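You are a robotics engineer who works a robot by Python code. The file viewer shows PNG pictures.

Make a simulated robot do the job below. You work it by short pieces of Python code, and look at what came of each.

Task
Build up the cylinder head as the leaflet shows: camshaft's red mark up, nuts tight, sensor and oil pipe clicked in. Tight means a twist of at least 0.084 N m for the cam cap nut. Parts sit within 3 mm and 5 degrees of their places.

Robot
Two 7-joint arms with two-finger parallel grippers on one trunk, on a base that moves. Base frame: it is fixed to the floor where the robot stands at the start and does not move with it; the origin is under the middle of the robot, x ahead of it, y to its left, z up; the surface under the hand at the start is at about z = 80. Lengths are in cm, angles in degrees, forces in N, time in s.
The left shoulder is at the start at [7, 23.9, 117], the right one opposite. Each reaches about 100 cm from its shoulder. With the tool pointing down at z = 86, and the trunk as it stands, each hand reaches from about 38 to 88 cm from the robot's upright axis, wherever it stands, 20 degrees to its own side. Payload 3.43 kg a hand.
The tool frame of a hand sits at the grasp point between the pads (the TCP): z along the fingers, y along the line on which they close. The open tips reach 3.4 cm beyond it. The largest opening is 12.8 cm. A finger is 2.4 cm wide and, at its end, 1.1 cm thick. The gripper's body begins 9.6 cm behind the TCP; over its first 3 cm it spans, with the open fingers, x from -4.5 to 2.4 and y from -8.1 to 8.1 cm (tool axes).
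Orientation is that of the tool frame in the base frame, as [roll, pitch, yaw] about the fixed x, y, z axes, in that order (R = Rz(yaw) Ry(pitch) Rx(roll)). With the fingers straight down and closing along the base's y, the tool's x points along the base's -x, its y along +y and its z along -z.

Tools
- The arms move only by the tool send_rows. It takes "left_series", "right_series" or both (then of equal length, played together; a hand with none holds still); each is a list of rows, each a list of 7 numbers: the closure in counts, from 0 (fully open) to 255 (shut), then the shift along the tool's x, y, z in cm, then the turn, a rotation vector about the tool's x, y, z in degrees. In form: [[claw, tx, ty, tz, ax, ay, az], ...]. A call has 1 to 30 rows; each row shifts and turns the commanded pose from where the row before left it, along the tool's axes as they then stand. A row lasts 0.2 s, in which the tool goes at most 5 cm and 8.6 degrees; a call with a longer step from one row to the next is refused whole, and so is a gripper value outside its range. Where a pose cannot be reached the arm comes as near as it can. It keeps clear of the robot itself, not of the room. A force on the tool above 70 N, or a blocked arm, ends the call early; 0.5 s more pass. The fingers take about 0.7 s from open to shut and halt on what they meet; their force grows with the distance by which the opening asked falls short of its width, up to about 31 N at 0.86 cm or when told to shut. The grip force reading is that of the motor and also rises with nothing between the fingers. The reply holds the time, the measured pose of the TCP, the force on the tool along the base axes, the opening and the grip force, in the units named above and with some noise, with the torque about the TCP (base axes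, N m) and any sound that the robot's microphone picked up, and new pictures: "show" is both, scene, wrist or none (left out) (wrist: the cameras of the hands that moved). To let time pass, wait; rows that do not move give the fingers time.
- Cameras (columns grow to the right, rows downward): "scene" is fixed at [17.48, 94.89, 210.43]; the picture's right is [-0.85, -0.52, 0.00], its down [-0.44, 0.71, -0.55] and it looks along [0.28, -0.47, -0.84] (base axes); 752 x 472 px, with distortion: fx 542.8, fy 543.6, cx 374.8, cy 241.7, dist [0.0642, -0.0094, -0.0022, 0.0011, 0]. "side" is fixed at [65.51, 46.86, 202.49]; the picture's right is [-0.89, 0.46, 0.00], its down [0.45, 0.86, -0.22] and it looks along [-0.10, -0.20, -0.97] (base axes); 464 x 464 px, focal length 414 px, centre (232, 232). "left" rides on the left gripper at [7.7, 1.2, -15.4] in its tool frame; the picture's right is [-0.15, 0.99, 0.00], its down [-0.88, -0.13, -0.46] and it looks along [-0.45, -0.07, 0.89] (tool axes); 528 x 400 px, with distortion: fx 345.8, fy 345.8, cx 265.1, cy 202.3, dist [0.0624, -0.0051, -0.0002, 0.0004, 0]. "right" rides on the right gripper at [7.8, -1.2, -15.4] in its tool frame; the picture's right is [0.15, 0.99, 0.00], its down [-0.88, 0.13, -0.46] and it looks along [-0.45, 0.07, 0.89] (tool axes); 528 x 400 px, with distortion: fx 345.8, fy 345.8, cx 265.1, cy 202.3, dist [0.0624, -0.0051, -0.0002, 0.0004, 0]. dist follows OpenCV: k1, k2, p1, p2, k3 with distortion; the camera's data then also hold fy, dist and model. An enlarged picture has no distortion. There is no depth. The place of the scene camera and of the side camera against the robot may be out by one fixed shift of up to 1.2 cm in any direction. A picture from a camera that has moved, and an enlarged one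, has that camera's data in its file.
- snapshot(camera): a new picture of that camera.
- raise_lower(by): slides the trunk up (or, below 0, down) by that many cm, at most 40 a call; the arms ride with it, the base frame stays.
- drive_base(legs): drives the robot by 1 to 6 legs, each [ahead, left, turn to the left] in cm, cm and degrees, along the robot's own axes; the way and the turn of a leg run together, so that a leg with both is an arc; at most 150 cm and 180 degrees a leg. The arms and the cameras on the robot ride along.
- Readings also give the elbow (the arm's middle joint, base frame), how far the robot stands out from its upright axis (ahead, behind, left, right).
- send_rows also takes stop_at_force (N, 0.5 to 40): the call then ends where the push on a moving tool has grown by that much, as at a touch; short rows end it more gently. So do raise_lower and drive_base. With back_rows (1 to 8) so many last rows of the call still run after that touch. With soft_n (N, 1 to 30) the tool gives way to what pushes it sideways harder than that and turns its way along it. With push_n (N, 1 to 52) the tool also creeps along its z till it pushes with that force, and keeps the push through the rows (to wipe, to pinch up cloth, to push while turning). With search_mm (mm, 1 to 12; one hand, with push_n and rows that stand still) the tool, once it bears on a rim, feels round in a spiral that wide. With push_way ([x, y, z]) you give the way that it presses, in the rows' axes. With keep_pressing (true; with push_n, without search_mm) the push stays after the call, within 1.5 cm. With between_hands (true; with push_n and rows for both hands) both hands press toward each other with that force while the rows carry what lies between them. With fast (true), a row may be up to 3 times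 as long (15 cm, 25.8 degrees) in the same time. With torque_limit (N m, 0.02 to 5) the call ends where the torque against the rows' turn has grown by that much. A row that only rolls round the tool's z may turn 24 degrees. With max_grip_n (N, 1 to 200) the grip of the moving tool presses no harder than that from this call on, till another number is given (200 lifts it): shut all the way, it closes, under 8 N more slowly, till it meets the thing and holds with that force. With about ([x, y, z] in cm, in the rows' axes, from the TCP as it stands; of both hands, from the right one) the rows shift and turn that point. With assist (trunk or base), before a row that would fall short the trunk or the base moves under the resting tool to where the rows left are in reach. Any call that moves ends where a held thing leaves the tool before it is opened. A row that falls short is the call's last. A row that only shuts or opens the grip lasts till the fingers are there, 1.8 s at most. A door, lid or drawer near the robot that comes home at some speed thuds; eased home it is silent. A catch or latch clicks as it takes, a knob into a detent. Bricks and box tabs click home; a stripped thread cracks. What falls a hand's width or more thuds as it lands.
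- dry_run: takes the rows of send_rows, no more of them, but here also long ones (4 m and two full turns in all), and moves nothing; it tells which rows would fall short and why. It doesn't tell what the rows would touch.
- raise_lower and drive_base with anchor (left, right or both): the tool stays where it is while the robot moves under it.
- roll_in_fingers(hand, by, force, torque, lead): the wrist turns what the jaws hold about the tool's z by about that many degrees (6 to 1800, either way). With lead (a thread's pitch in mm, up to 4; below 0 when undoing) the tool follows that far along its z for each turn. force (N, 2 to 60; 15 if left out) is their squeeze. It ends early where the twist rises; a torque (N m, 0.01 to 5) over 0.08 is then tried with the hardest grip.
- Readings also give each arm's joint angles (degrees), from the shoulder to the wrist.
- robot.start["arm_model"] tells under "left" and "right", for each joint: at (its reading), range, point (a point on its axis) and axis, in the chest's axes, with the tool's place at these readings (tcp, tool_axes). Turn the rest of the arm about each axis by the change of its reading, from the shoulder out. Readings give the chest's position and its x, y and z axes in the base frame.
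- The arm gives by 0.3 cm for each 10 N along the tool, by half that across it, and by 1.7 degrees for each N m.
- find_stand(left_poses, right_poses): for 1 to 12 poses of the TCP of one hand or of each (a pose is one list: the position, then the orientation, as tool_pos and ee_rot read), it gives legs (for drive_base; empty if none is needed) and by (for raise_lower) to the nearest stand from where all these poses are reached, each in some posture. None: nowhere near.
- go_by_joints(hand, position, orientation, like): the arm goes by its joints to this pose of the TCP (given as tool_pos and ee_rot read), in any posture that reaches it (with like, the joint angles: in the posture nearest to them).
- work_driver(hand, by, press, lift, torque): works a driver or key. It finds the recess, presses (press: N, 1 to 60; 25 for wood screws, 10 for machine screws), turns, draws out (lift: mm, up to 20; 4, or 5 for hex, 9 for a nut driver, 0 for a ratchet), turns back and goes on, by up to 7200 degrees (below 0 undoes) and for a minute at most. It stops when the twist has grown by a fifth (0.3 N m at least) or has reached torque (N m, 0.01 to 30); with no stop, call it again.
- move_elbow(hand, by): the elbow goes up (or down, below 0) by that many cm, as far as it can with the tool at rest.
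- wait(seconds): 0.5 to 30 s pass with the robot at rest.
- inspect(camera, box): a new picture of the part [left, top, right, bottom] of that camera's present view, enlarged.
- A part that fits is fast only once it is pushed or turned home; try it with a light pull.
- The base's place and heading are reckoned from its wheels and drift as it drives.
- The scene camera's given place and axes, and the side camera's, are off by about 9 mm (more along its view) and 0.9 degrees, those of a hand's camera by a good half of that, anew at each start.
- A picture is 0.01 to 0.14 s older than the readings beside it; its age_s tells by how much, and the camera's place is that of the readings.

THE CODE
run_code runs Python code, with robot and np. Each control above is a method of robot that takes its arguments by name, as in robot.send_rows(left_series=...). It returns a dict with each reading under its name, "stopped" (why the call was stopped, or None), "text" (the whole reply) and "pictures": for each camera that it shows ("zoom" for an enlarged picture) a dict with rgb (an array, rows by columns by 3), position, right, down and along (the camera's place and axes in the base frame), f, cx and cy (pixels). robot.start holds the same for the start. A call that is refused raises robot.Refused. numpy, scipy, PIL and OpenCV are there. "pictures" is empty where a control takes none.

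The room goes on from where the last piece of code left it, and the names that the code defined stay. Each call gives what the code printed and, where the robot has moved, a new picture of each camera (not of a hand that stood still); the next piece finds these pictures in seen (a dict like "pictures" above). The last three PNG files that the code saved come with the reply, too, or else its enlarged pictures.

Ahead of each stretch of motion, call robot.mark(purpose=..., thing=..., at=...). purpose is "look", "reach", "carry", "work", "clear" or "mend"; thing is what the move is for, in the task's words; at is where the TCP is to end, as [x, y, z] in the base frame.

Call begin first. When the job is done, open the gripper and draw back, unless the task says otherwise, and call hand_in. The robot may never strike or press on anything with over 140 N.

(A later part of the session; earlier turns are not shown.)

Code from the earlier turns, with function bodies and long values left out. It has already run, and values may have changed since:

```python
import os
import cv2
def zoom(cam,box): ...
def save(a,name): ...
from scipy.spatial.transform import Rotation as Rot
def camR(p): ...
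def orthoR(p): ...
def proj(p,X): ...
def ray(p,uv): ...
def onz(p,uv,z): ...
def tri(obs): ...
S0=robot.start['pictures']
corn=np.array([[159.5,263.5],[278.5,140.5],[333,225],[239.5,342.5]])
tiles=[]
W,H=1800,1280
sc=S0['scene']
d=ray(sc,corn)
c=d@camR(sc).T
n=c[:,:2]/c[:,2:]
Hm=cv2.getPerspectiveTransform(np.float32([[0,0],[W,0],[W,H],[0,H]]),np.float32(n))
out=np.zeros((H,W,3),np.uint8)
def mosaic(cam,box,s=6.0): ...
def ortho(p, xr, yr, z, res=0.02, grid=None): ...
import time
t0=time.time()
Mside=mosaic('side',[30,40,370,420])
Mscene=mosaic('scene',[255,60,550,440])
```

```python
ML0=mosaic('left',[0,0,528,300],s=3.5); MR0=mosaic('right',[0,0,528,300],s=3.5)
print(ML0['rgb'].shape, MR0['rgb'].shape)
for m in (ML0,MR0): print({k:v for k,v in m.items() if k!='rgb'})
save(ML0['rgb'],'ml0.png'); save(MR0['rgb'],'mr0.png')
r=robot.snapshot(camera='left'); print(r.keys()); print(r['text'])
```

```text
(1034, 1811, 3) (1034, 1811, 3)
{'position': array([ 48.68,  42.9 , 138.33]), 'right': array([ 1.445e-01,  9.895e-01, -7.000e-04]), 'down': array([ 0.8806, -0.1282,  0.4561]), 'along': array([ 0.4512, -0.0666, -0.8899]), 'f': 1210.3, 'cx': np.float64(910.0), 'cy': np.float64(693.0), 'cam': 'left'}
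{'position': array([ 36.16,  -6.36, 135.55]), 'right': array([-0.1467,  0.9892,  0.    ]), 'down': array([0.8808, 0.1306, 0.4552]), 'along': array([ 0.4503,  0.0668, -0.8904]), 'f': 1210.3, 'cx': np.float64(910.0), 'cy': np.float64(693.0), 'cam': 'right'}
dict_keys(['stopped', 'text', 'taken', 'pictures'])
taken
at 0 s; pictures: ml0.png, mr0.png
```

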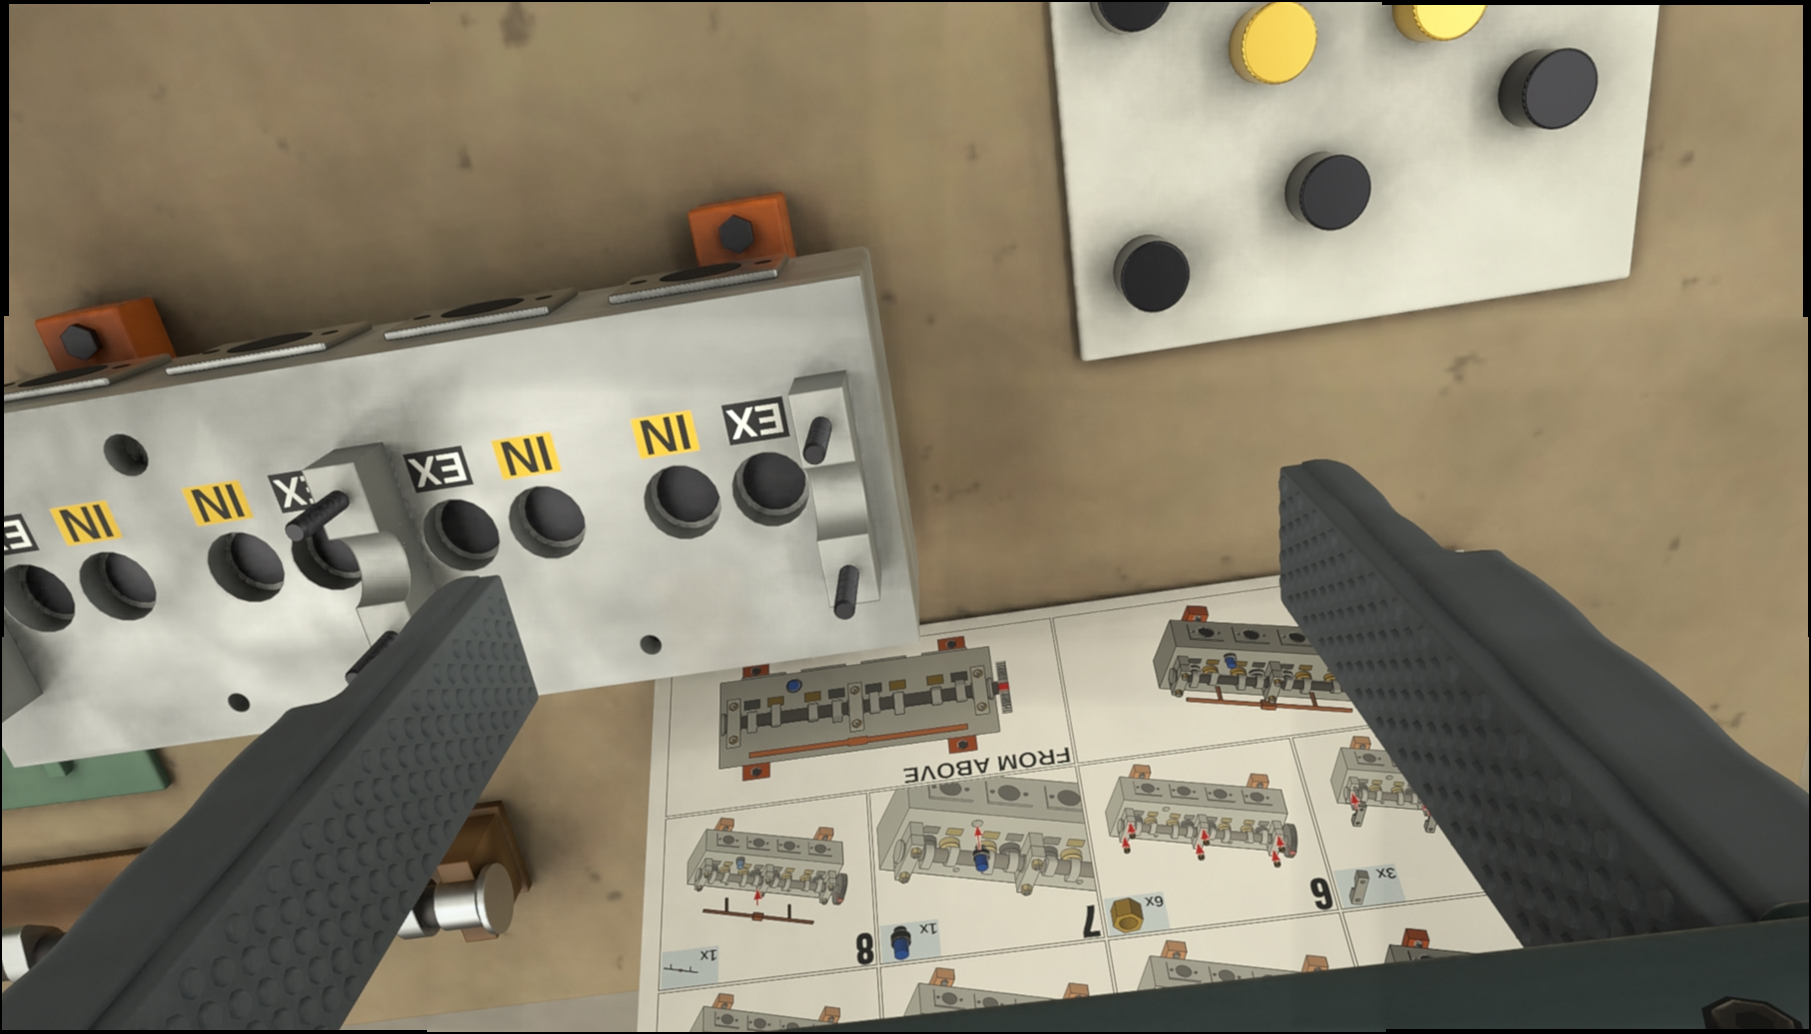

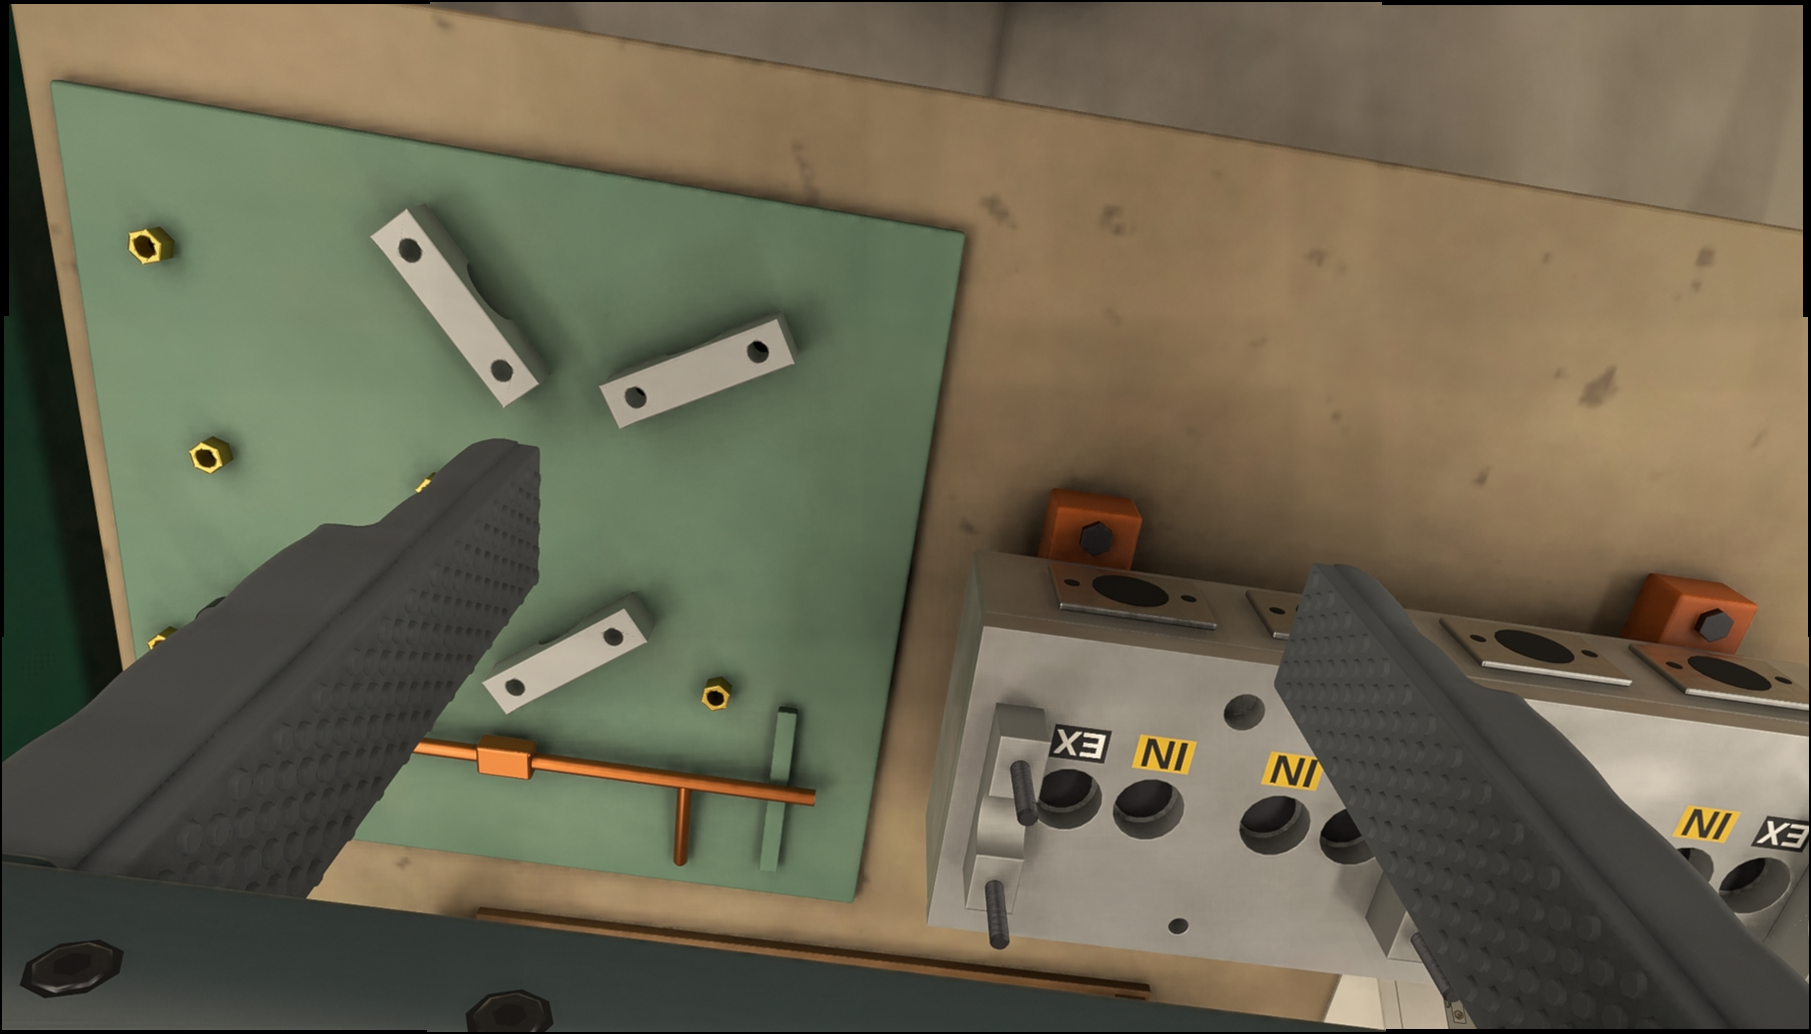

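```python
from scipy.optimize import least_squares
ks=2042/1820; kc=1765/1702
side=dict(b1=(755,751),b2=(785,810),b3=(833,901),b4=(864,961),b5=(914,1056),b6=(946,1118),b7=(997,1214),b8=(1030,1278),sh=(898,810),p1=(706,906),p2=(867,1221),
 s1n=(764,635),s1f=(659,686),s2n=(933,951),s2f=(824,1006),s3n=(1109,1287),s3f=(1001,1345),hfm=(586,737),hnm=(841,613),hfp=(941,1439),
 A1=(808,250),A2=(769,332),B1=(808,414),B2=(889,465),C1=(536,452),C2=(623,492),n1=(702,121),n2=(579,203),n3=(403,231),n4=(648,340),n5=(502,371),n6=(614,595),
 K1=(1258,1545),K2=(1439,1442),K3=(1369,1659),K4=(1500,1796),Y1=(1447,1564),Y2=(1533,1518),Y3=(1521,1678),Y4=(1664,1764),
 t1=(1167,1524),t2=(1488,1349),t3=(1725,1771),t4=(1397,1961),m1=(230,290),m2=(766,48),m3=(1042,554),m4=(486,821),sen=(447,234),
 pe1=(355,265),pe2=(574,712),ps1=(315,404),ps2=(440,662),lf1=(363,1335),lf2=(766,1242))
scene=dict(b5=(680,866),b6=(639,921),b7=(573,1008),b8=(529,1066),p2=(497,909),s3n=(545,1061),s2n=(767,764),s1f=(965,500),hfp=(328,1074),hnp=(615,1226),
 A1=(1414,475),A2=(1310,487),B1=(1258,554),B2=(1263,638),C1=(1051,385),C2=(1067,462),n1=(1466,348),n4=(1227,414),n5=(1107,332),
 K1=(409,1498),K2=(625,1618),K3=(351,1668),K4=(277,1879),Y1=(499,1695),Y2=(602,1757),Y3=(421,1835),Y4=(410,2040),t1=(385,1431),t2=(765,1646),t3=(446,2155),t4=(47,1896),m1=(1025,134),m2=(1582,364),sen=(1188,214),pe1=(1115,190),ps1=(971,233),lf1=(126,463))
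left=dict(b1=(38,598),b2=(118,586),b3=(246,567),b5=(461,534),b6=(547,521),b7=(682,501),b8=(771,488),sh=(126,455),p1=(239,703),p2=(651,644),s2n=(295,532),s3n=(814,454),s3f=(844,608),hnp=(860,277),K1=(1154,276),K3=(1334,192),K4=(1560,88),Y1=(1279,42),t1=(1083,360),t4=(1629,276))
right=dict(b1=(1067,799),b2=(1148,809),b3=(1275,825),b6=(1753,885),sh=(1244,712),p1=(1178,926),s1n=(1028,818),s1f=(999,941),hnm=(984,627),hfm=(928,925),A1=(409,250),A2=(502,370),B1=(636,397),B2=(758,351),C1=(515,687),C2=(613,637),n1=(145,246),n2=(206,458),n6=(715,697),m2=(52,81),m3=(965,234),m4=(855,901),pe2=(815,798),ps2=(680,862))
OBS={'side':(Mside,{k:(np.array(v)+.5)*ks-.5 for k,v in side.items()}),'scene':(Mscene,{k:(np.array(v)+.5)*kc-.5 for k,v in scene.items()}),'left':(ML0,{k:np.array(v,float) for k,v in left.items()}),'right':(MR0,{k:np.array(v,float) for k,v in right.items()})}
def adj(p,d):
    # d: shift (3, camera axes), rotation vector (deg, camera axes)
    R=orthoR(p); q=dict(p); q['position']=p['position']+np.array(d[:3])@R
    R2=Rot.from_rotvec(np.radians(d[3:6])).as_matrix().T@R
    q['right'],q['down'],q['along']=R2
    return q
names=sorted({k for c in OBS for k in OBS[c][1]})
names=[n for n in names if sum(n in OBS[c][1] for c in OBS)>=2]
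X0=np.array([tri([(OBS[c][0],OBS[c][1][n]) for c in OBS if n in OBS[c][1]])[0] for n in names])
cams=list(OBS)
def res(v):
    out=[]; X=v[24:].reshape(-1,3)
    for i,c in enumerate(cams):
        d=v[6*i:6*i+6]; q=adj(OBS[c][0],d)
        idx=[j for j,n in enumerate(names) if n in OBS[c][1]]
        out.append(((proj(q,X[idx])-np.array([OBS[c][1][names[j]] for j in idx]))/1.0).ravel())
        s=(0.9,0.55) if c in('side','scene') else (0.3,0.3)
        out.append(d[:3]/s[0]); out.append(d[3:]/s[1])
    # level head top
    z=np.array([X[names.index(n),2] for n in ['b1','b2','b3','b5','b6','b7','b8','sh','p1','p2','hnm','hfm','hnp','hfp']]); out.append((z-z.mean())/0.05)
    z=np.array([X[names.index(n),2] for n in ['A1','A2','B1','B2','C1','C2']]); out.append((z-z.mean())/0.05)
    z=np.array([X[names.index(n),2] for n in ['t1','t2','t3','t4']]); out.append((z-z.mean())/0.05)
    return np.concatenate(out)
sol=least_squares(res,np.r_[np.zeros(24),X0.ravel()],loss='soft_l1')
np.set_printoptions(precision=2,suppress=True,linewidth=160)
D0={c:sol.x[6*i:6*i+6] for i,c in enumerate(cams)}
print(D0, np.sqrt(np.mean(sol.fun**2)))
PT={n:x for n,x in zip(names,sol.x[24:].reshape(-1,3))}
for n in names: print(n,PT[n])
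```

```text
{'side': array([ 0.14, -0.53,  0.14, -0.62, -0.14, -0.04]), 'scene': array([-0.2 ,  0.97,  0.63, -0.22,  0.1 , -0.21]), 'left': array([ 0.11,  0.06, -0.02,  0.19, -0.2 ,  0.02]), 'right': array([-0.09, -0.01, -0.06, -0.04, -0.52, -0.3 ])} 12.436619887941708
A1 [ 45.77 -26.68  82.57]
A2 [ 50.2  -22.88  82.58]
B1 [ 50.49 -17.04  82.58]
B2 [ 47.71 -11.92  82.58]
C1 [ 65.74 -22.28  82.57]
C2 [ 62.28 -17.6   82.57]
K1 [57.97 52.26 82.78]
K2 [46.92 52.05 82.84]
K3 [55.64 60.03 82.74]
K4 [52.98 69.11 82.8 ]
Y1 [49.63 57.75 82.75]
Y2 [44.46 57.77 82.78]
Y3 [49.05 64.51 82.73]
Y4 [44.68 71.64 82.76]
b1 [62.58  3.81 91.48]
b2 [62.57  7.38 91.45]
b3 [62.53 12.99 91.44]
b5 [62.48 22.3  91.5 ]
b6 [62.42 26.03 91.72]
b7 [62.42 31.53 91.49]
b8 [62.42 35.17 91.49]
hfm [70.13 -1.05 91.49]
hfp [69.89 40.17 91.47]
hnm [55.15 -1.11 91.5 ]
hnp [54.91 40.04 91.48]
lf1 [ 89.46  25.49 106.16]
m1 [ 77.82 -42.06  80.18]
m2 [ 41.67 -41.79  80.33]
m3 [41.94 -3.77 80.25]
m4 [77.92 -3.98 80.06]
n1 [ 47.52 -38.28  81.4 ]
n2 [ 56.58 -36.73  81.41]
n4 [ 56.75 -26.36  81.59]
n5 [ 65.37 -28.54  81.58]
n6 [ 65.47 -12.64  81.27]
p1 [68.51 10.2  91.45]
p2 [68.38 28.78 91.5 ]
pe1 [ 70.33 -39.    81.69]
pe2 [70.54 -7.   81.53]
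ps1 [ 76.19 -32.27  80.79]
ps2 [ 76.25 -13.83  80.73]
s1f [65.42  1.   97.99]
s1n [59.64  1.02 98.1 ]
s2n [59.52 19.62 98.35]
s3f [65.21 38.   98.13]
s3n [59.49 37.96 98.12]
sen [ 64.57 -36.1   84.85]
sh [57.34 10.15 91.47]
t1 [61.66 49.17 80.09]
t2 [41.66 49.03 80.11]
t3 [41.51 74.06 80.06]
t4 [61.48 74.19 80.12]
at 0 s; pictures: none, as the robot has not moved
```

```python
from scipy.ndimage import map_coordinates, gaussian_filter, gaussian_filter1d
def fitcircle(p,c,r,dr=0.2,n=90,pol=0,fixr=False,ang=None,iters=2,ret=False,chan=None):
    c=np.array(c,float).copy()
    img=p['rgb']
    for it in range(iters):
        th=np.linspace(0,2*np.pi,n,endpoint=False) if ang is None else np.radians(ang)
        rs=np.linspace(r-dr,r+dr,41)
        P=c+np.stack([np.outer(np.cos(th),rs),np.outer(np.sin(th),rs),np.zeros((len(th),41))],-1)
        uv=proj(p,P.reshape(-1,3))
        x0,y0=np.maximum(np.floor(uv.min(0))-5,0).astype(int); x1,y1=np.ceil(uv.max(0)+6).astype(int)
        sub=img[y0:y1,x0:x1].astype(np.float32)
        if chan is not None: sub=(sub@np.array(chan,np.float32))[...,None]
        pr=np.stack([map_coordinates(gaussian_filter(sub[...,k],0.7),[uv[:,1]-y0,uv[:,0]-x0],order=1,mode='nearest').reshape(len(th),41) for k in range(sub.shape[2])],-1)
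        g=np.gradient(gaussian_filter1d(pr,1.0,axis=1),axis=1)
        g=np.linalg.norm(g,axis=2) if pol==0 else pol*g.mean(2)
        k=np.clip(g[:,1:-1].argmax(1)+1,1,39); i=np.arange(len(th))
        den=g[i,k-1]-2*g[i,k]+g[i,k+1]; off=np.clip(0.5*(g[i,k-1]-g[i,k+1])/np.where(abs(den)<1e-9,-1e-9,den),-1,1)
        rr=rs[k]+off*(rs[1]-rs[0]); E=c[:2]+np.c_[np.cos(th),np.sin(th)]*rr[:,None]
        w=np.sqrt(np.clip(g[i,k]/(np.median(g[i,k])+1e-9),0,1))
        f=lambda v:w*(np.linalg.norm(E-v[:2],axis=1)-(r if fixr else v[2]))
        s=least_squares(f,np.r_[c[:2],r],loss='cauchy',f_scale=0.015)
        c[:2]=s.x[:2]
        if not fixr: r=s.x[2]
        dr=max(dr*0.6,0.07)
    inl=np.mean(abs(s.fun)<0.025)
    return (c,r,inl,E) if ret else (c,r,inl)
OBS['right'][1]['b8']=OBS['right'][1].pop('b6')
sol=least_squares(res,sol.x,loss='soft_l1')
D0={c:sol.x[6*i:6*i+6] for i,c in enumerate(cams)}
PT={n:x for n,x in zip(names,sol.x[24:].reshape(-1,3))}
rad=dict(b=1.38,K=1.35,Y=1.35,A=0.4,B=0.4,C=0.4)
for c in cams:
    q=adj(OBS[c][0],D0[c]); o=[]
    for n in list(OBS[c][1]):
        r0=rad.get(n[0]) if len(n)==2 else None
        if n in('p1','p2'): r0=0.4
        if n=='sh': r0=0.72
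        if r0 is None: continue
        z=PT[n][2] if n in PT else 91.48
        c0=onz(q,OBS[c][1][n],z)[0]
        cc,r,inl=fitcircle(q,c0,r0,dr=0.18,pol=(-1 if n[0]=='Y' else 1) if n[0] not in 'KY' else 0)
        new=proj(q,cc)[0]
        o.append(f'{n}:r{r:.3f} i{inl:.2f} d{np.linalg.norm(new-OBS[c][1][n]):.1f}')
        if inl>0.5: OBS[c][1][n]=new
    print(c,o)
sol=least_squares(res,sol.x,loss='soft_l1')
D0={c:sol.x[6*i:6*i+6] for i,c in enumerate(cams)}
PT={n:x for n,x in zip(names,sol.x[24:].reshape(-1,3))}
print(D0, np.sqrt(np.mean(sol.fun**2)))
for n in names:
    print(n,PT[n],[ (c,np.round(proj(adj(OBS[c][0],D0[c]),PT[n])[0]-OBS[c][1][n],1).tolist()) for c in cams if n in OBS[c][1] and np.linalg.norm(proj(adj(OBS[c][0],D0[c]),PT[n])[0]-OBS[c][1][n])>1.2])
```

```text
side ['b1:r1.534 i0.98 d0.6', 'b2:r1.538 i0.94 d0.8', 'b3:r1.536 i0.94 d0.2', 'b4:r1.532 i0.81 d0.2', 'b5:r1.532 i0.93 d0.6', 'b6:r1.533 i0.88 d0.9', 'b7:r1.502 i0.51 d0.2', 'b8:r1.478 i0.43 d1.4', 'sh:r0.852 i0.99 d0.2', 'p1:r0.461 i1.00 d0.4', 'p2:r0.456 i1.00 d0.8', 'A1:r0.464 i0.99 d0.8', 'A2:r0.467 i0.87 d0.5', 'B1:r0.474 i0.99 d0.7', 'B2:r0.470 i0.90 d0.6', 'C1:r0.470 i0.96 d0.6', 'C2:r0.471 i0.97 d0.1', 'K1:r1.496 i1.00 d0.6', 'K2:r1.498 i0.96 d0.3', 'K3:r1.499 i1.00 d1.0', 'K4:r1.498 i1.00 d1.1', 'Y1:r1.460 i0.71 d0.8', 'Y2:r1.472 i0.78 d1.3', 'Y3:r1.470 i0.73 d1.9', 'Y4:r1.470 i0.69 d0.3']
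scene ['b5:r1.530 i0.94 d0.5', 'b6:r1.538 i1.00 d0.4', 'b7:r1.537 i0.99 d1.0', 'b8:r1.538 i0.93 d1.0', 'p2:r0.459 i1.00 d0.7', 'A1:r0.463 i0.86 d0.8', 'A2:r0.461 i0.78 d0.7', 'B1:r0.464 i0.96 d0.6', 'B2:r0.467 i0.92 d1.1', 'C1:r0.460 i0.93 d0.1', 'C2:r0.461 i0.98 d0.2', 'K1:r1.505 i0.93 d1.6', 'K2:r1.506 i0.94 d2.0', 'K3:r1.506 i0.93 d0.9', 'K4:r1.504 i1.00 d1.2', 'Y1:r1.478 i0.74 d1.0', 'Y2:r1.464 i0.79 d0.9', 'Y3:r1.477 i0.79 d1.5', 'Y4:r1.432 i0.50 d2.3']
left ['b1:r1.510 i0.96 d1.4', 'b2:r1.521 i0.98 d0.5', 'b3:r1.525 i0.97 d0.3', 'b5:r1.520 i0.98 d1.2', 'b6:r1.528 i0.98 d1.4', 'b7:r1.527 i0.97 d1.4', 'b8:r1.527 i0.97 d1.4', 'sh:r0.839 i1.00 d0.5', 'p1:r0.450 i0.98 d1.0', 'p2:r0.447 i1.00 d0.8', 'K1:r1.494 i0.99 d0.9', 'K3:r1.496 i1.00 d0.9', 'K4:r1.498 i0.83 d0.9', 'Y1:r1.452 i0.60 d0.4']
right ['b1:r1.516 i0.97 d1.0', 'b2:r1.521 i0.99 d0.3', 'b3:r1.518 i0.98 d0.7', 'sh:r0.842 i1.00 d0.1', 'p1:r0.444 i0.99 d0.4', 'A1:r0.467 i0.96 d0.6', 'A2:r0.470 i1.00 d0.7', 'B1:r0.463 i0.99 d0.9', 'B2:r0.461 i1.00 d1.0', 'C1:r0.463 i0.97 d0.2', 'C2:r0.461 i0.97 d0.4', 'b8:r1.508 i0.81 d1.0']
{'side': array([-0.13, -0.6 ,  0.3 , -0.81,  0.05, -0.01]), 'scene': array([-0.09,  0.49,  0.61, -0.47, -0.01, -0.12]), 'left': array([ 0.21,  0.03,  0.  ,  0.14, -0.01,  0.08]), 'right': array([-0.12, -0.02, -0.11, -0.15, -0.02, -0.11])} 6.701022652270226
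A1 [ 45.78 -26.12  82.59] []
A2 [ 50.21 -22.36  82.58] []
B1 [ 50.5  -16.57  82.58] []
B2 [ 47.74 -11.46  82.59] []
C1 [ 65.71 -21.76  82.56] []
C2 [ 62.25 -17.1   82.57] []
K1 [58.03 52.56 82.84] []
K2 [46.97 52.35 82.86] []
K3 [55.73 60.3  82.84] []
K4 [53.07 69.37 82.84] []
Y1 [49.7  58.   82.89] []
Y2 [44.51 58.05 82.92] []
Y3 [49.11 64.78 82.94] []
Y4 [44.76 71.89 82.96] []
b1 [62.61  4.2  91.57] []
b2 [62.59  7.79 91.58] []
b3 [62.56 13.4  91.58] []
b5 [62.52 22.61 91.59] []
b6 [62.5  26.21 91.59] []
b7 [62.47 31.82 91.58] []
b8 [62.46 35.43 91.57] []
hfm [70.12 -0.62 91.59] []
hfp [69.93 40.42 91.57] [('scene', [-1.2, -0.3])]
hnm [55.17 -0.68 91.58] []
hnp [54.96 40.29 91.58] [('scene', [-1.5, -0.2])]
lf1 [ 89.42  25.72 106.25] []
m1 [ 77.71 -41.43  80.12] []
m2 [ 41.68 -41.15  80.28] []
m3 [41.96 -3.27 80.29] []
m4 [77.83 -3.45 80.26] []
n1 [ 47.51 -37.68  81.34] []
n2 [ 56.55 -36.14  81.34] []
n4 [ 56.73 -25.82  81.54] []
n5 [ 65.32 -27.99  81.55] []
n6 [ 65.44 -12.12  81.34] []
p1 [68.49 10.62 91.58] []
p2 [68.41 29.05 91.59] []
pe1 [ 70.25 -38.4   81.63] []
pe2 [70.49 -6.48 81.67] []
ps1 [ 76.1  -31.69  80.76] []
ps2 [ 76.17 -13.28  80.85] []
s1f [65.45  1.38 98.04] [('scene', [-108.7, -46.3])]
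s1n [59.68  1.39 98.13] []
s2n [59.56 19.92 98.39] []
s3f [65.26 38.24 98.11] []
s3n [59.53 38.2  98.21] []
sen [ 64.52 -35.53  84.78] []
sh [57.36 10.57 91.59] []
t1 [61.71 49.46 80.25] []
t2 [41.73 49.33 80.26] []
t3 [41.59 74.34 80.22] [('side', [1.6, 0.5]), ('scene', [-0.0, -1.2])]
t4 [61.56 74.44 80.28] []
at 0 s; pictures: none, as the robot has not moved
```

```python
OBS['scene'][1]['s1n']=OBS['scene'][1].pop('s1f')
for c in ('side','scene','left'): OBS[c][1].pop('s2n',None)
OBS['side'][1]['s2n']=(np.array((933,951))+.5)*ks-.5; OBS['scene'][1]['s2n']=(np.array((767,764))+.5)*kc-.5; OBS['left'][1]['s2n']=np.array((295,532.))
sol=least_squares(res,sol.x,loss='soft_l1')
D0={c:sol.x[6*i:6*i+6] for i,c in enumerate(cams)}
PT={n:x for n,x in zip(names,sol.x[24:].reshape(-1,3))}
print(D0, np.sqrt(np.mean(sol.fun**2)))
Q={c:adj(OBS[c][0],D0[c]) for c in cams}
def crop(p,X,w,h=None,s=2):
    u,v=proj(p,X)[0]; h=h or w
    M=np.float32([[s,0,-(u-w/2)*s],[0,s,-(v-h/2)*s]])
    return cv2.warpAffine(p['rgb'],M,(int(w*s),int(h*s)),flags=cv2.INTER_CUBIC)
def gam(im,g=0.6): return (255*(im/255.)**g).astype(np.uint8)
save(gam(np.hstack([crop(Q['scene'],[62.5,34,92],330,330,3),crop(Q['right'],[62.5,4,92],330,330,3)])),'a.png')
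save(ortho(Q['side'],[78,93],[-33,20],86,0.03,grid=2),'b.png')
save(gam(np.hstack([crop(Q['scene'],PT['sen']-[0,0,2],160,160,5),crop(Q['side'],PT['sen']-[0,0,2],160,160,5)])),'c.png')
```

```text
{'side': array([-0.17, -0.62,  0.28, -0.82,  0.07, -0.  ]), 'scene': array([-0.05,  0.55,  0.61, -0.46, -0.03, -0.08]), 'left': array([ 0.21, -0.01,  0.01,  0.11, -0.  ,  0.09]), 'right': array([-0.13,  0.02, -0.11, -0.08, -0.01, -0.08])} 0.3527482400513107
at 0 s; pictures: a.png, b.png, c.png
```

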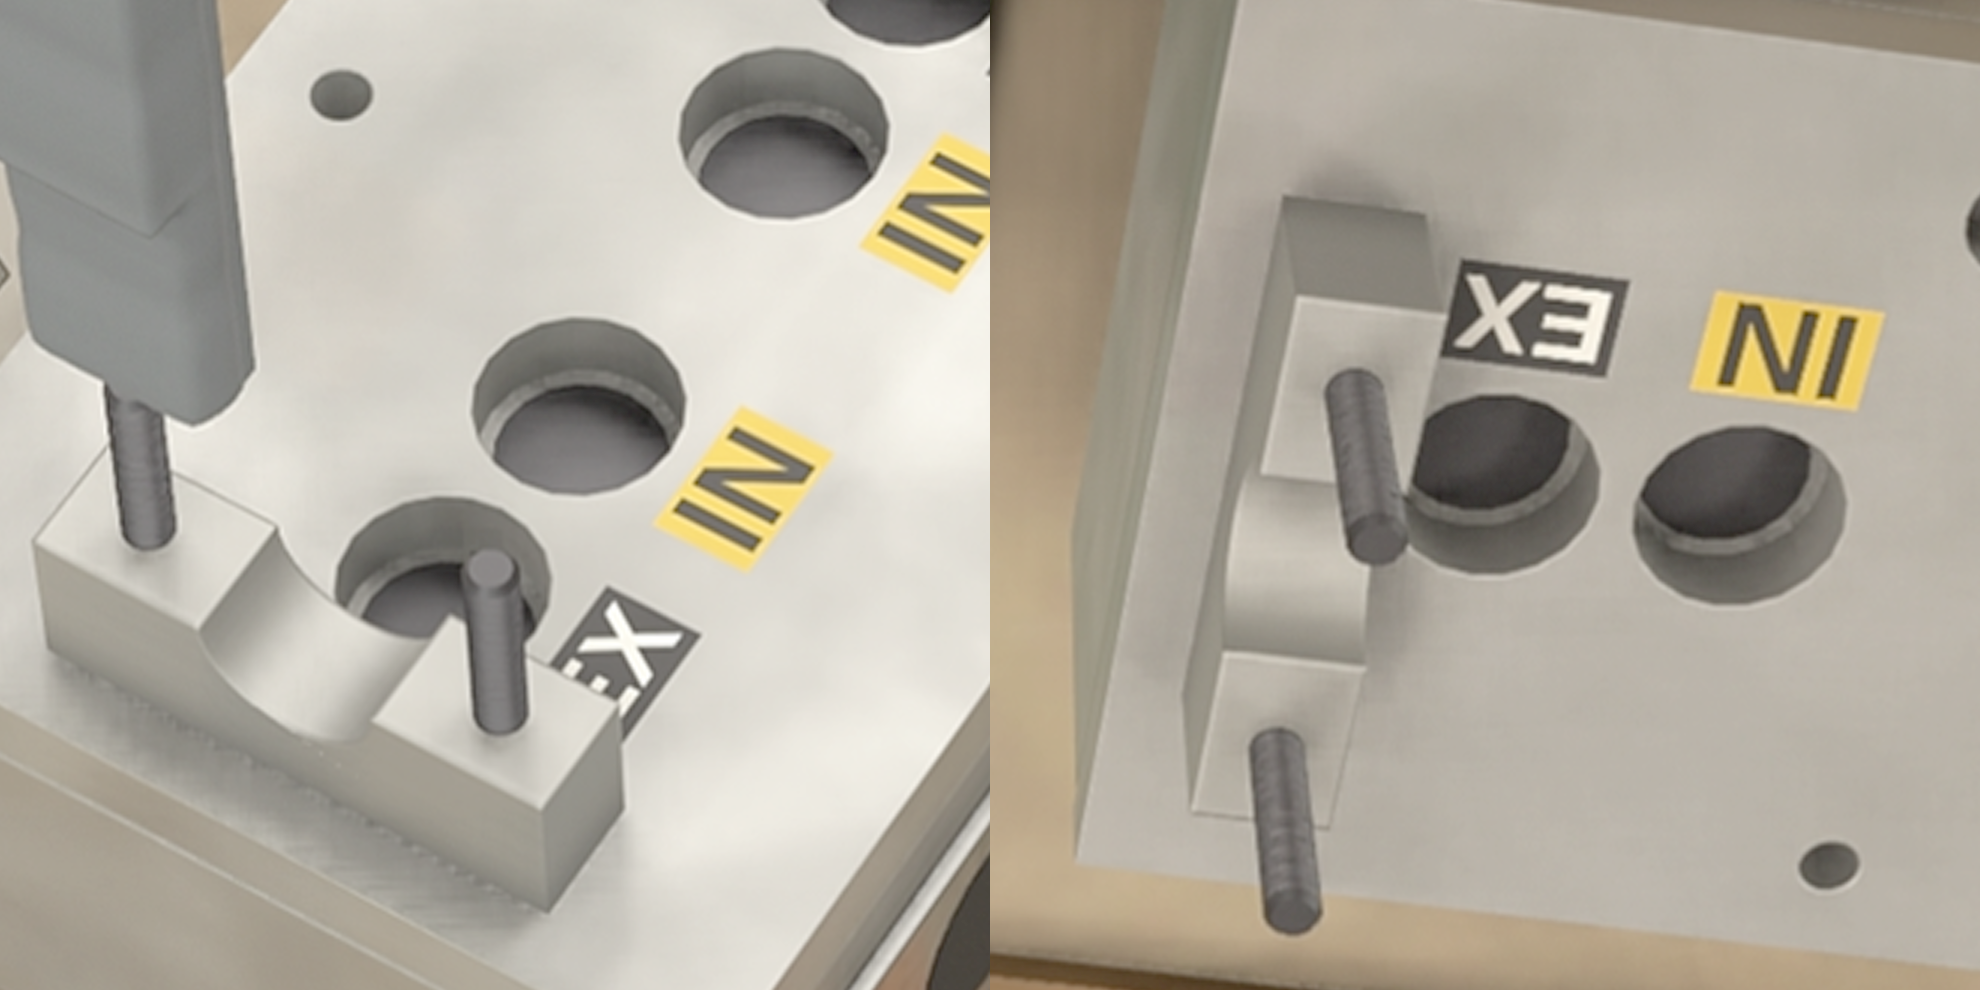

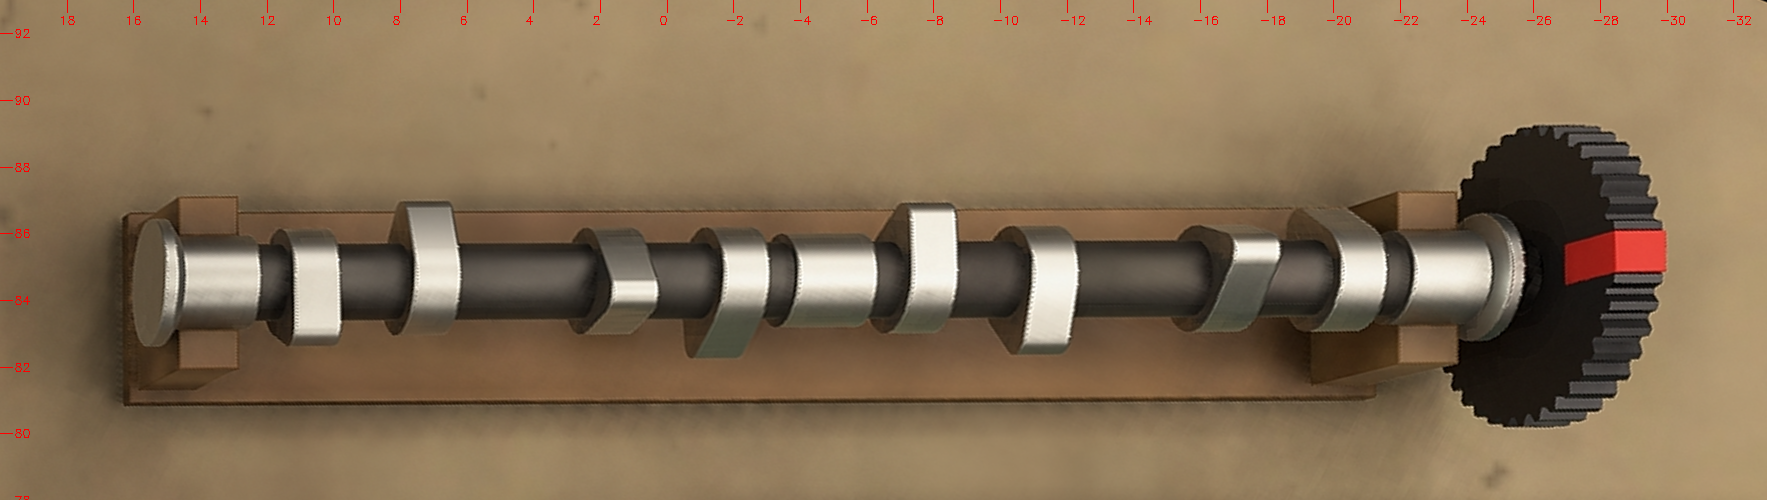

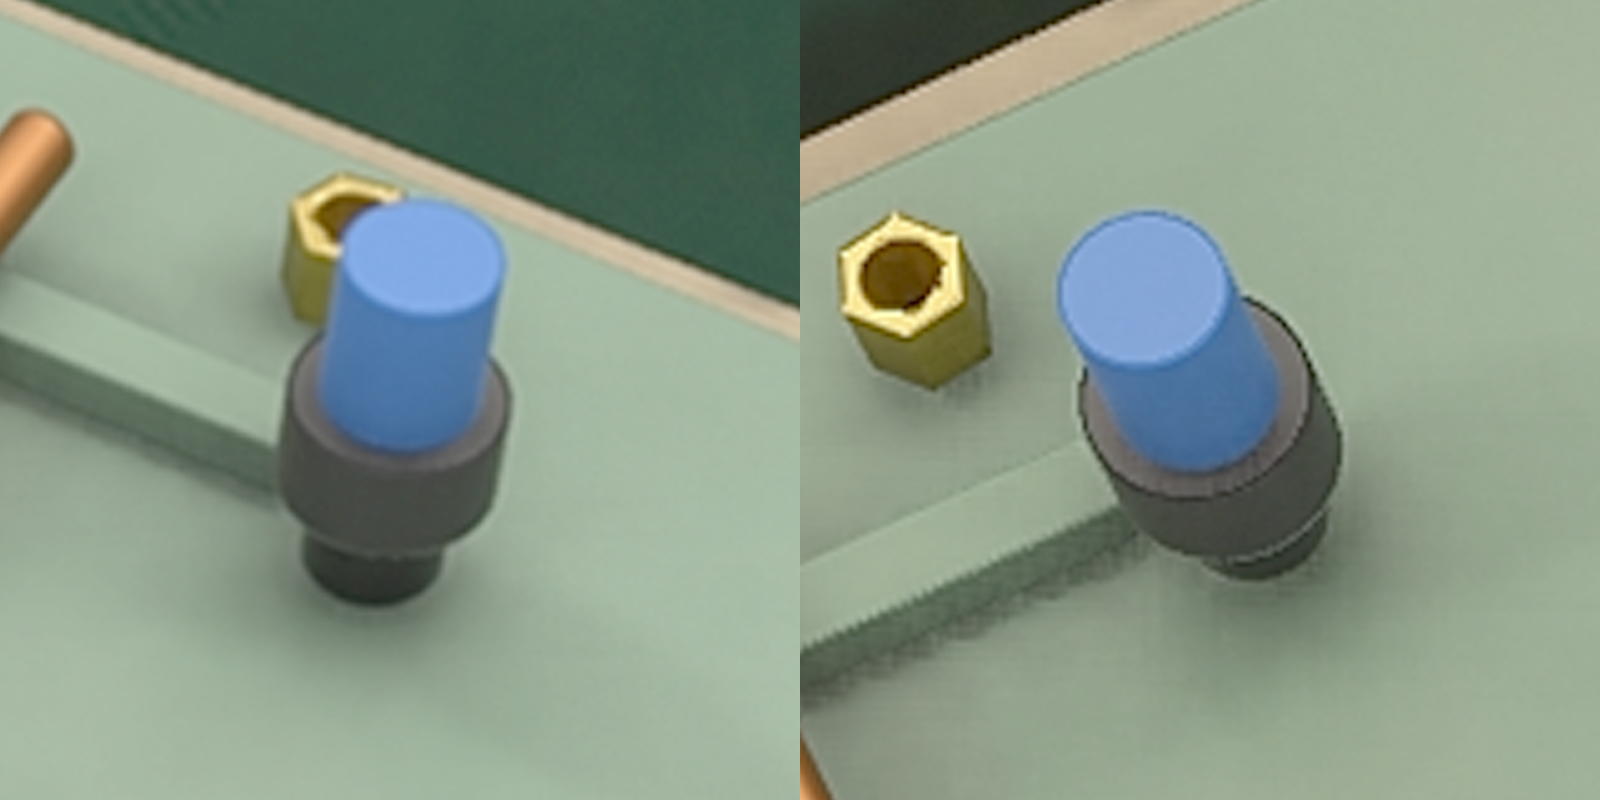

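```python
def uncrop(p,X,w,h,s,uv):
    u,v=proj(p,X)[0]; return np.array([uv[0]/s+u-w/2,uv[1]/s+v-h/2])
def height(p,base,uv):
    zs=np.arange(75,105,0.01); P=np.c_[np.full(len(zs),base[0]),np.full(len(zs),base[1]),zs]
    e=np.linalg.norm(proj(p,P)-uv,axis=1); return round(zs[e.argmin()],2),round(e.min(),1)
U=lambda uv:uncrop(Q['scene'],[62.5,34,92],330,330,3,uv)
zt=PT['b7'][2]; print('top',zt)
for lo,hi in [((548,912),(541,809)),((624,810),(620,703)),((48,652),(35,541))]:
    b=onz(Q['scene'],U(lo),zt)[0]; print('tower corner',b,height(Q['scene'],b,U(hi)))
for uv in [(200,630),(277,526),(374,718),(454,617),(500,712),(148,528)]: print(onz(Q['scene'],U(uv),zt+3.0)[0])
for z in (1.2,1.4,1.6):
    print(z,fitcircle(Q['scene'],PT['b7']-[0,0,z],1.53,dr=0.12,pol=-1,ang=np.linspace(-120,0,30),fixr=True)[0]-PT['b7'])
def draw(im,p,X,w,h,s,P,col=(255,0,0)):
    u,v=proj(p,X)[0]
    for a in proj(p,P): cv2.circle(im,(int(round((a[0]-u+w/2)*s)),int(round((a[1]-v+h/2)*s))),1,col,-1)
def circ(c,r,n=60,ax=2):
    th=np.linspace(0,2*np.pi,n,endpoint=False); P=np.zeros((n,3)); i,j=[k for k in range(3) if k!=ax]
    P[:,i]=r*np.cos(th); P[:,j]=r*np.sin(th); return P+c
im=gam(crop(Q['scene'],PT['b7'],120,120,7)).copy()
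for z,col in ((1.2,(255,0,0)),(1.4,(0,255,0)),(1.6,(0,0,255))): draw(im,Q['scene'],PT['b7'],120,120,7,circ(PT['b7']-[0,0,z],1.53),col)
save(im,'a.png')
Xs=[84.8,-25,87]
save(gam(np.hstack([crop(Q['scene'],Xs,250,250,4),crop(Q['side'],Xs,250,250,4)])),'b.png')
```

```text
top 91.53841696998661
tower corner [58.27 39.19 91.54] (np.float64(94.34), np.float64(0.0))
tower corner [58.26 37.23 91.54] (np.float64(94.42), np.float64(0.6))
tower corner [66.65 39.31 91.54] (np.float64(94.47), np.float64(1.1))
[63.8  39.33 94.54]
[63.84 37.34 94.54]
[60.96 39.26 94.54]
[60.92 37.31 94.54]
[59.53 38.27 94.54]
[65.36 38.31 94.54]
1.2 [-0.06  0.11 -1.2 ]
1.4 [ 0.02  0.   -1.4 ]
1.6 [ 0.1  -0.11 -1.6 ]
at 0 s; pictures: a.png, b.png
```

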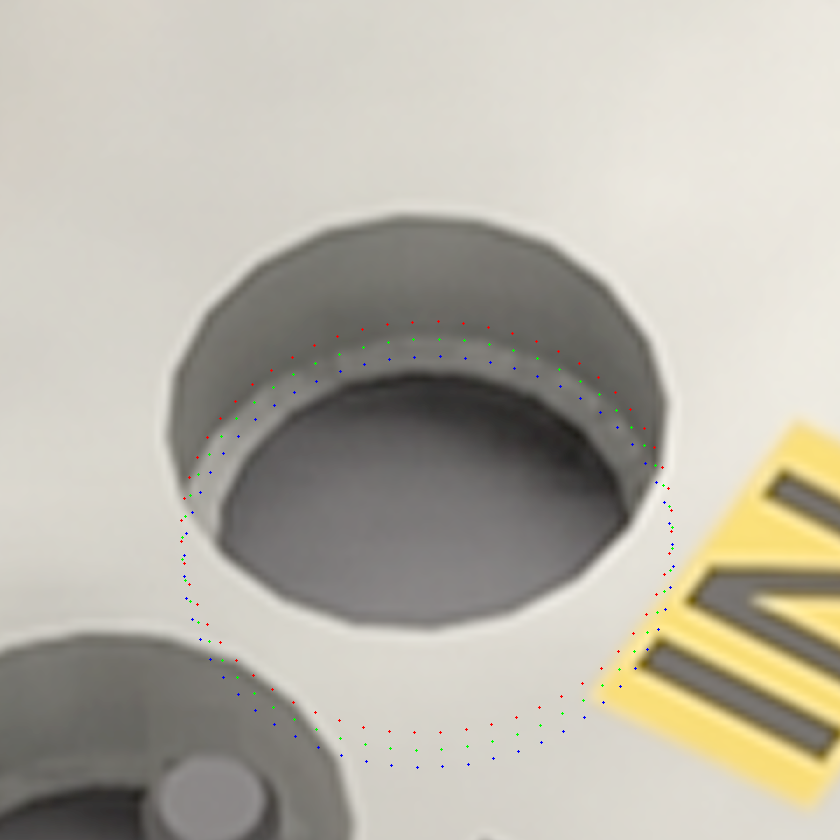

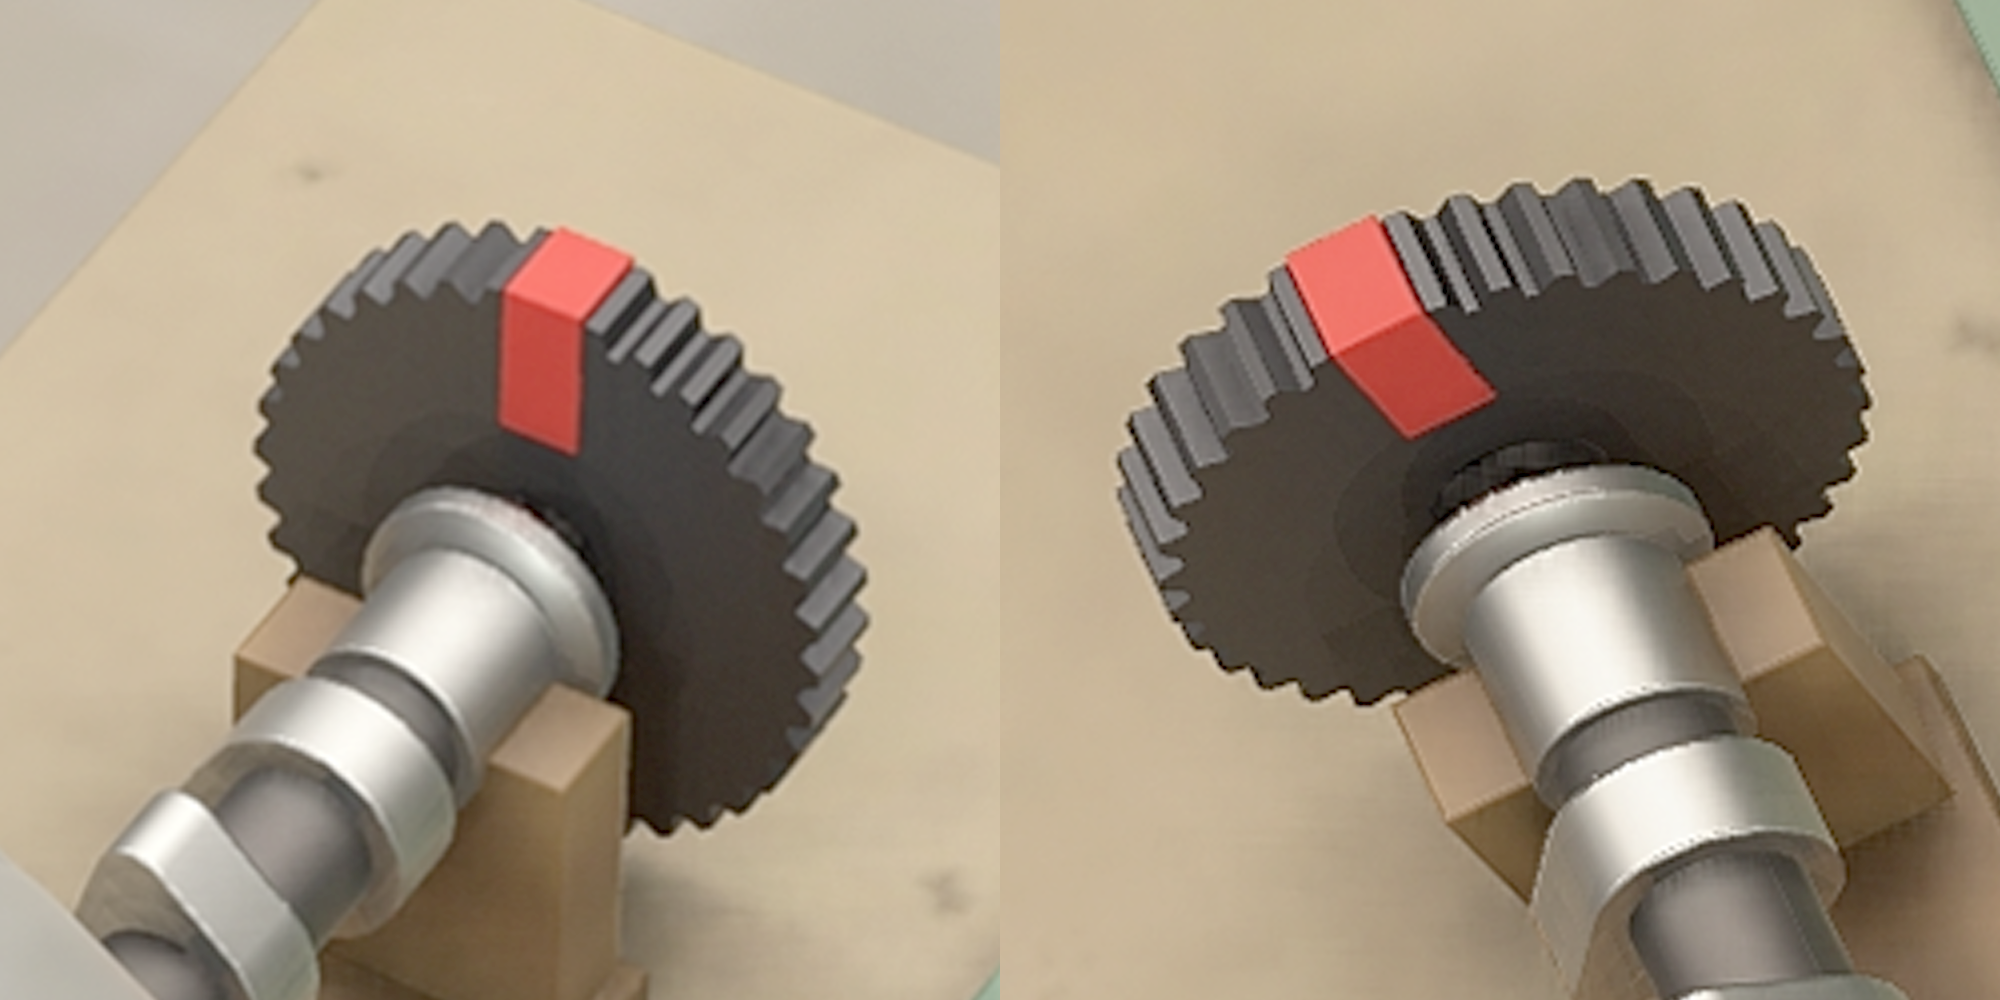

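```python
Ua=lambda uv:uncrop(Q['scene'],Xs,250,250,4,uv); Ub=lambda uv:uncrop(Q['side'],Xs,250,250,4,(uv[0]-1000,uv[1]))
for nm,a,b in [('top far out',(560,227),(1286,256)),('top near out',(635,260),(1373,215)),('top far in',(505,290),(1335,355)),('top near in',(582,322),(1426,312)),('low far',(499,420),(1412,439)),('low near',(577,456),(1497,396)),('cradle far in',(234,657),(1448,822)),('cradle near in',(558,793),(1822,646)),('cradle near out',(629,709),(1771,526)),('cradle far out',(302,575),(1394,704))]:
    X,e=tri([(Q['scene'],Ua(a)),(Q['side'],Ub(b))]); print(nm,X,np.round(e,2))
def RM(rpy): return Rot.from_euler('xyz',rpy,degrees=True).as_matrix()
def down(yaw): return RM([180,0,yaw])
for hand,poses in [('left',[[58,52.5,85.4,180,0,90],[44.7,71.9,85.4,180,0,90],[62.6,4.2,95.3,180,0,90],[62.5,35.4,95.3,180,0,90]]),('left',[[58,52.5,85.4,180,0,-90],[44.7,71.9,85.4,180,0,-90],[62.6,4.2,95.3,180,0,-90],[62.5,35.4,95.3,180,0,-90]]),
  ('right',[[84.8,-10,88,180,0,90],[62.5,25,97,180,0,-90]]),('right',[[84.8,-10,88,180,0,-90],[62.5,25,97,180,0,90]]),('left',[[84.8,-10,88,180,0,90],[62.5,25,97,180,0,-90]]),
  ('right',[[47.5,-37.7,84,180,0,180],[65.3,38.3,100,180,0,180]])]:
    r=robot.find_stand(**{hand+'_poses':poses}); print(hand,r['text'])
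```

```text
top far out [ 85.48 -27.66  89.45] [0.02 0.02]
top near out [ 84.34 -27.75  89.34] [0.03 0.03]
top far in [ 85.44 -26.13  89.52] [0.02 0.02]
top near in [ 84.23 -26.14  89.51] [0.03 0.03]
low far [ 85.41 -26.02  87.36] [0.02 0.02]
low near [ 84.29 -26.24  87.08] [0.02 0.02]
cradle far in [ 87.47 -22.53  84.88] [0.05 0.05]
cradle near in [ 82.34 -22.55  84.88] [0.03 0.03]
cradle near out [ 82.22 -24.23  85.11] [0.02 0.02]
cradle far out [ 87.41 -24.22  85.06] [0.04 0.04]
left legs: []
by: 0.0
left legs: []
by: 0.0
right legs: [[22.5, 0.0, 0.0]]
by: 0.0
right legs: [[22.5, 0.0, 0.0]]
by: 0.0
left legs: [[22.5, -7.5, 0.0]]
by: 0.0
right legs: [[15.0, 22.5, 0.0]]
by: 0.0
at 0 s; pictures: scene, side
```

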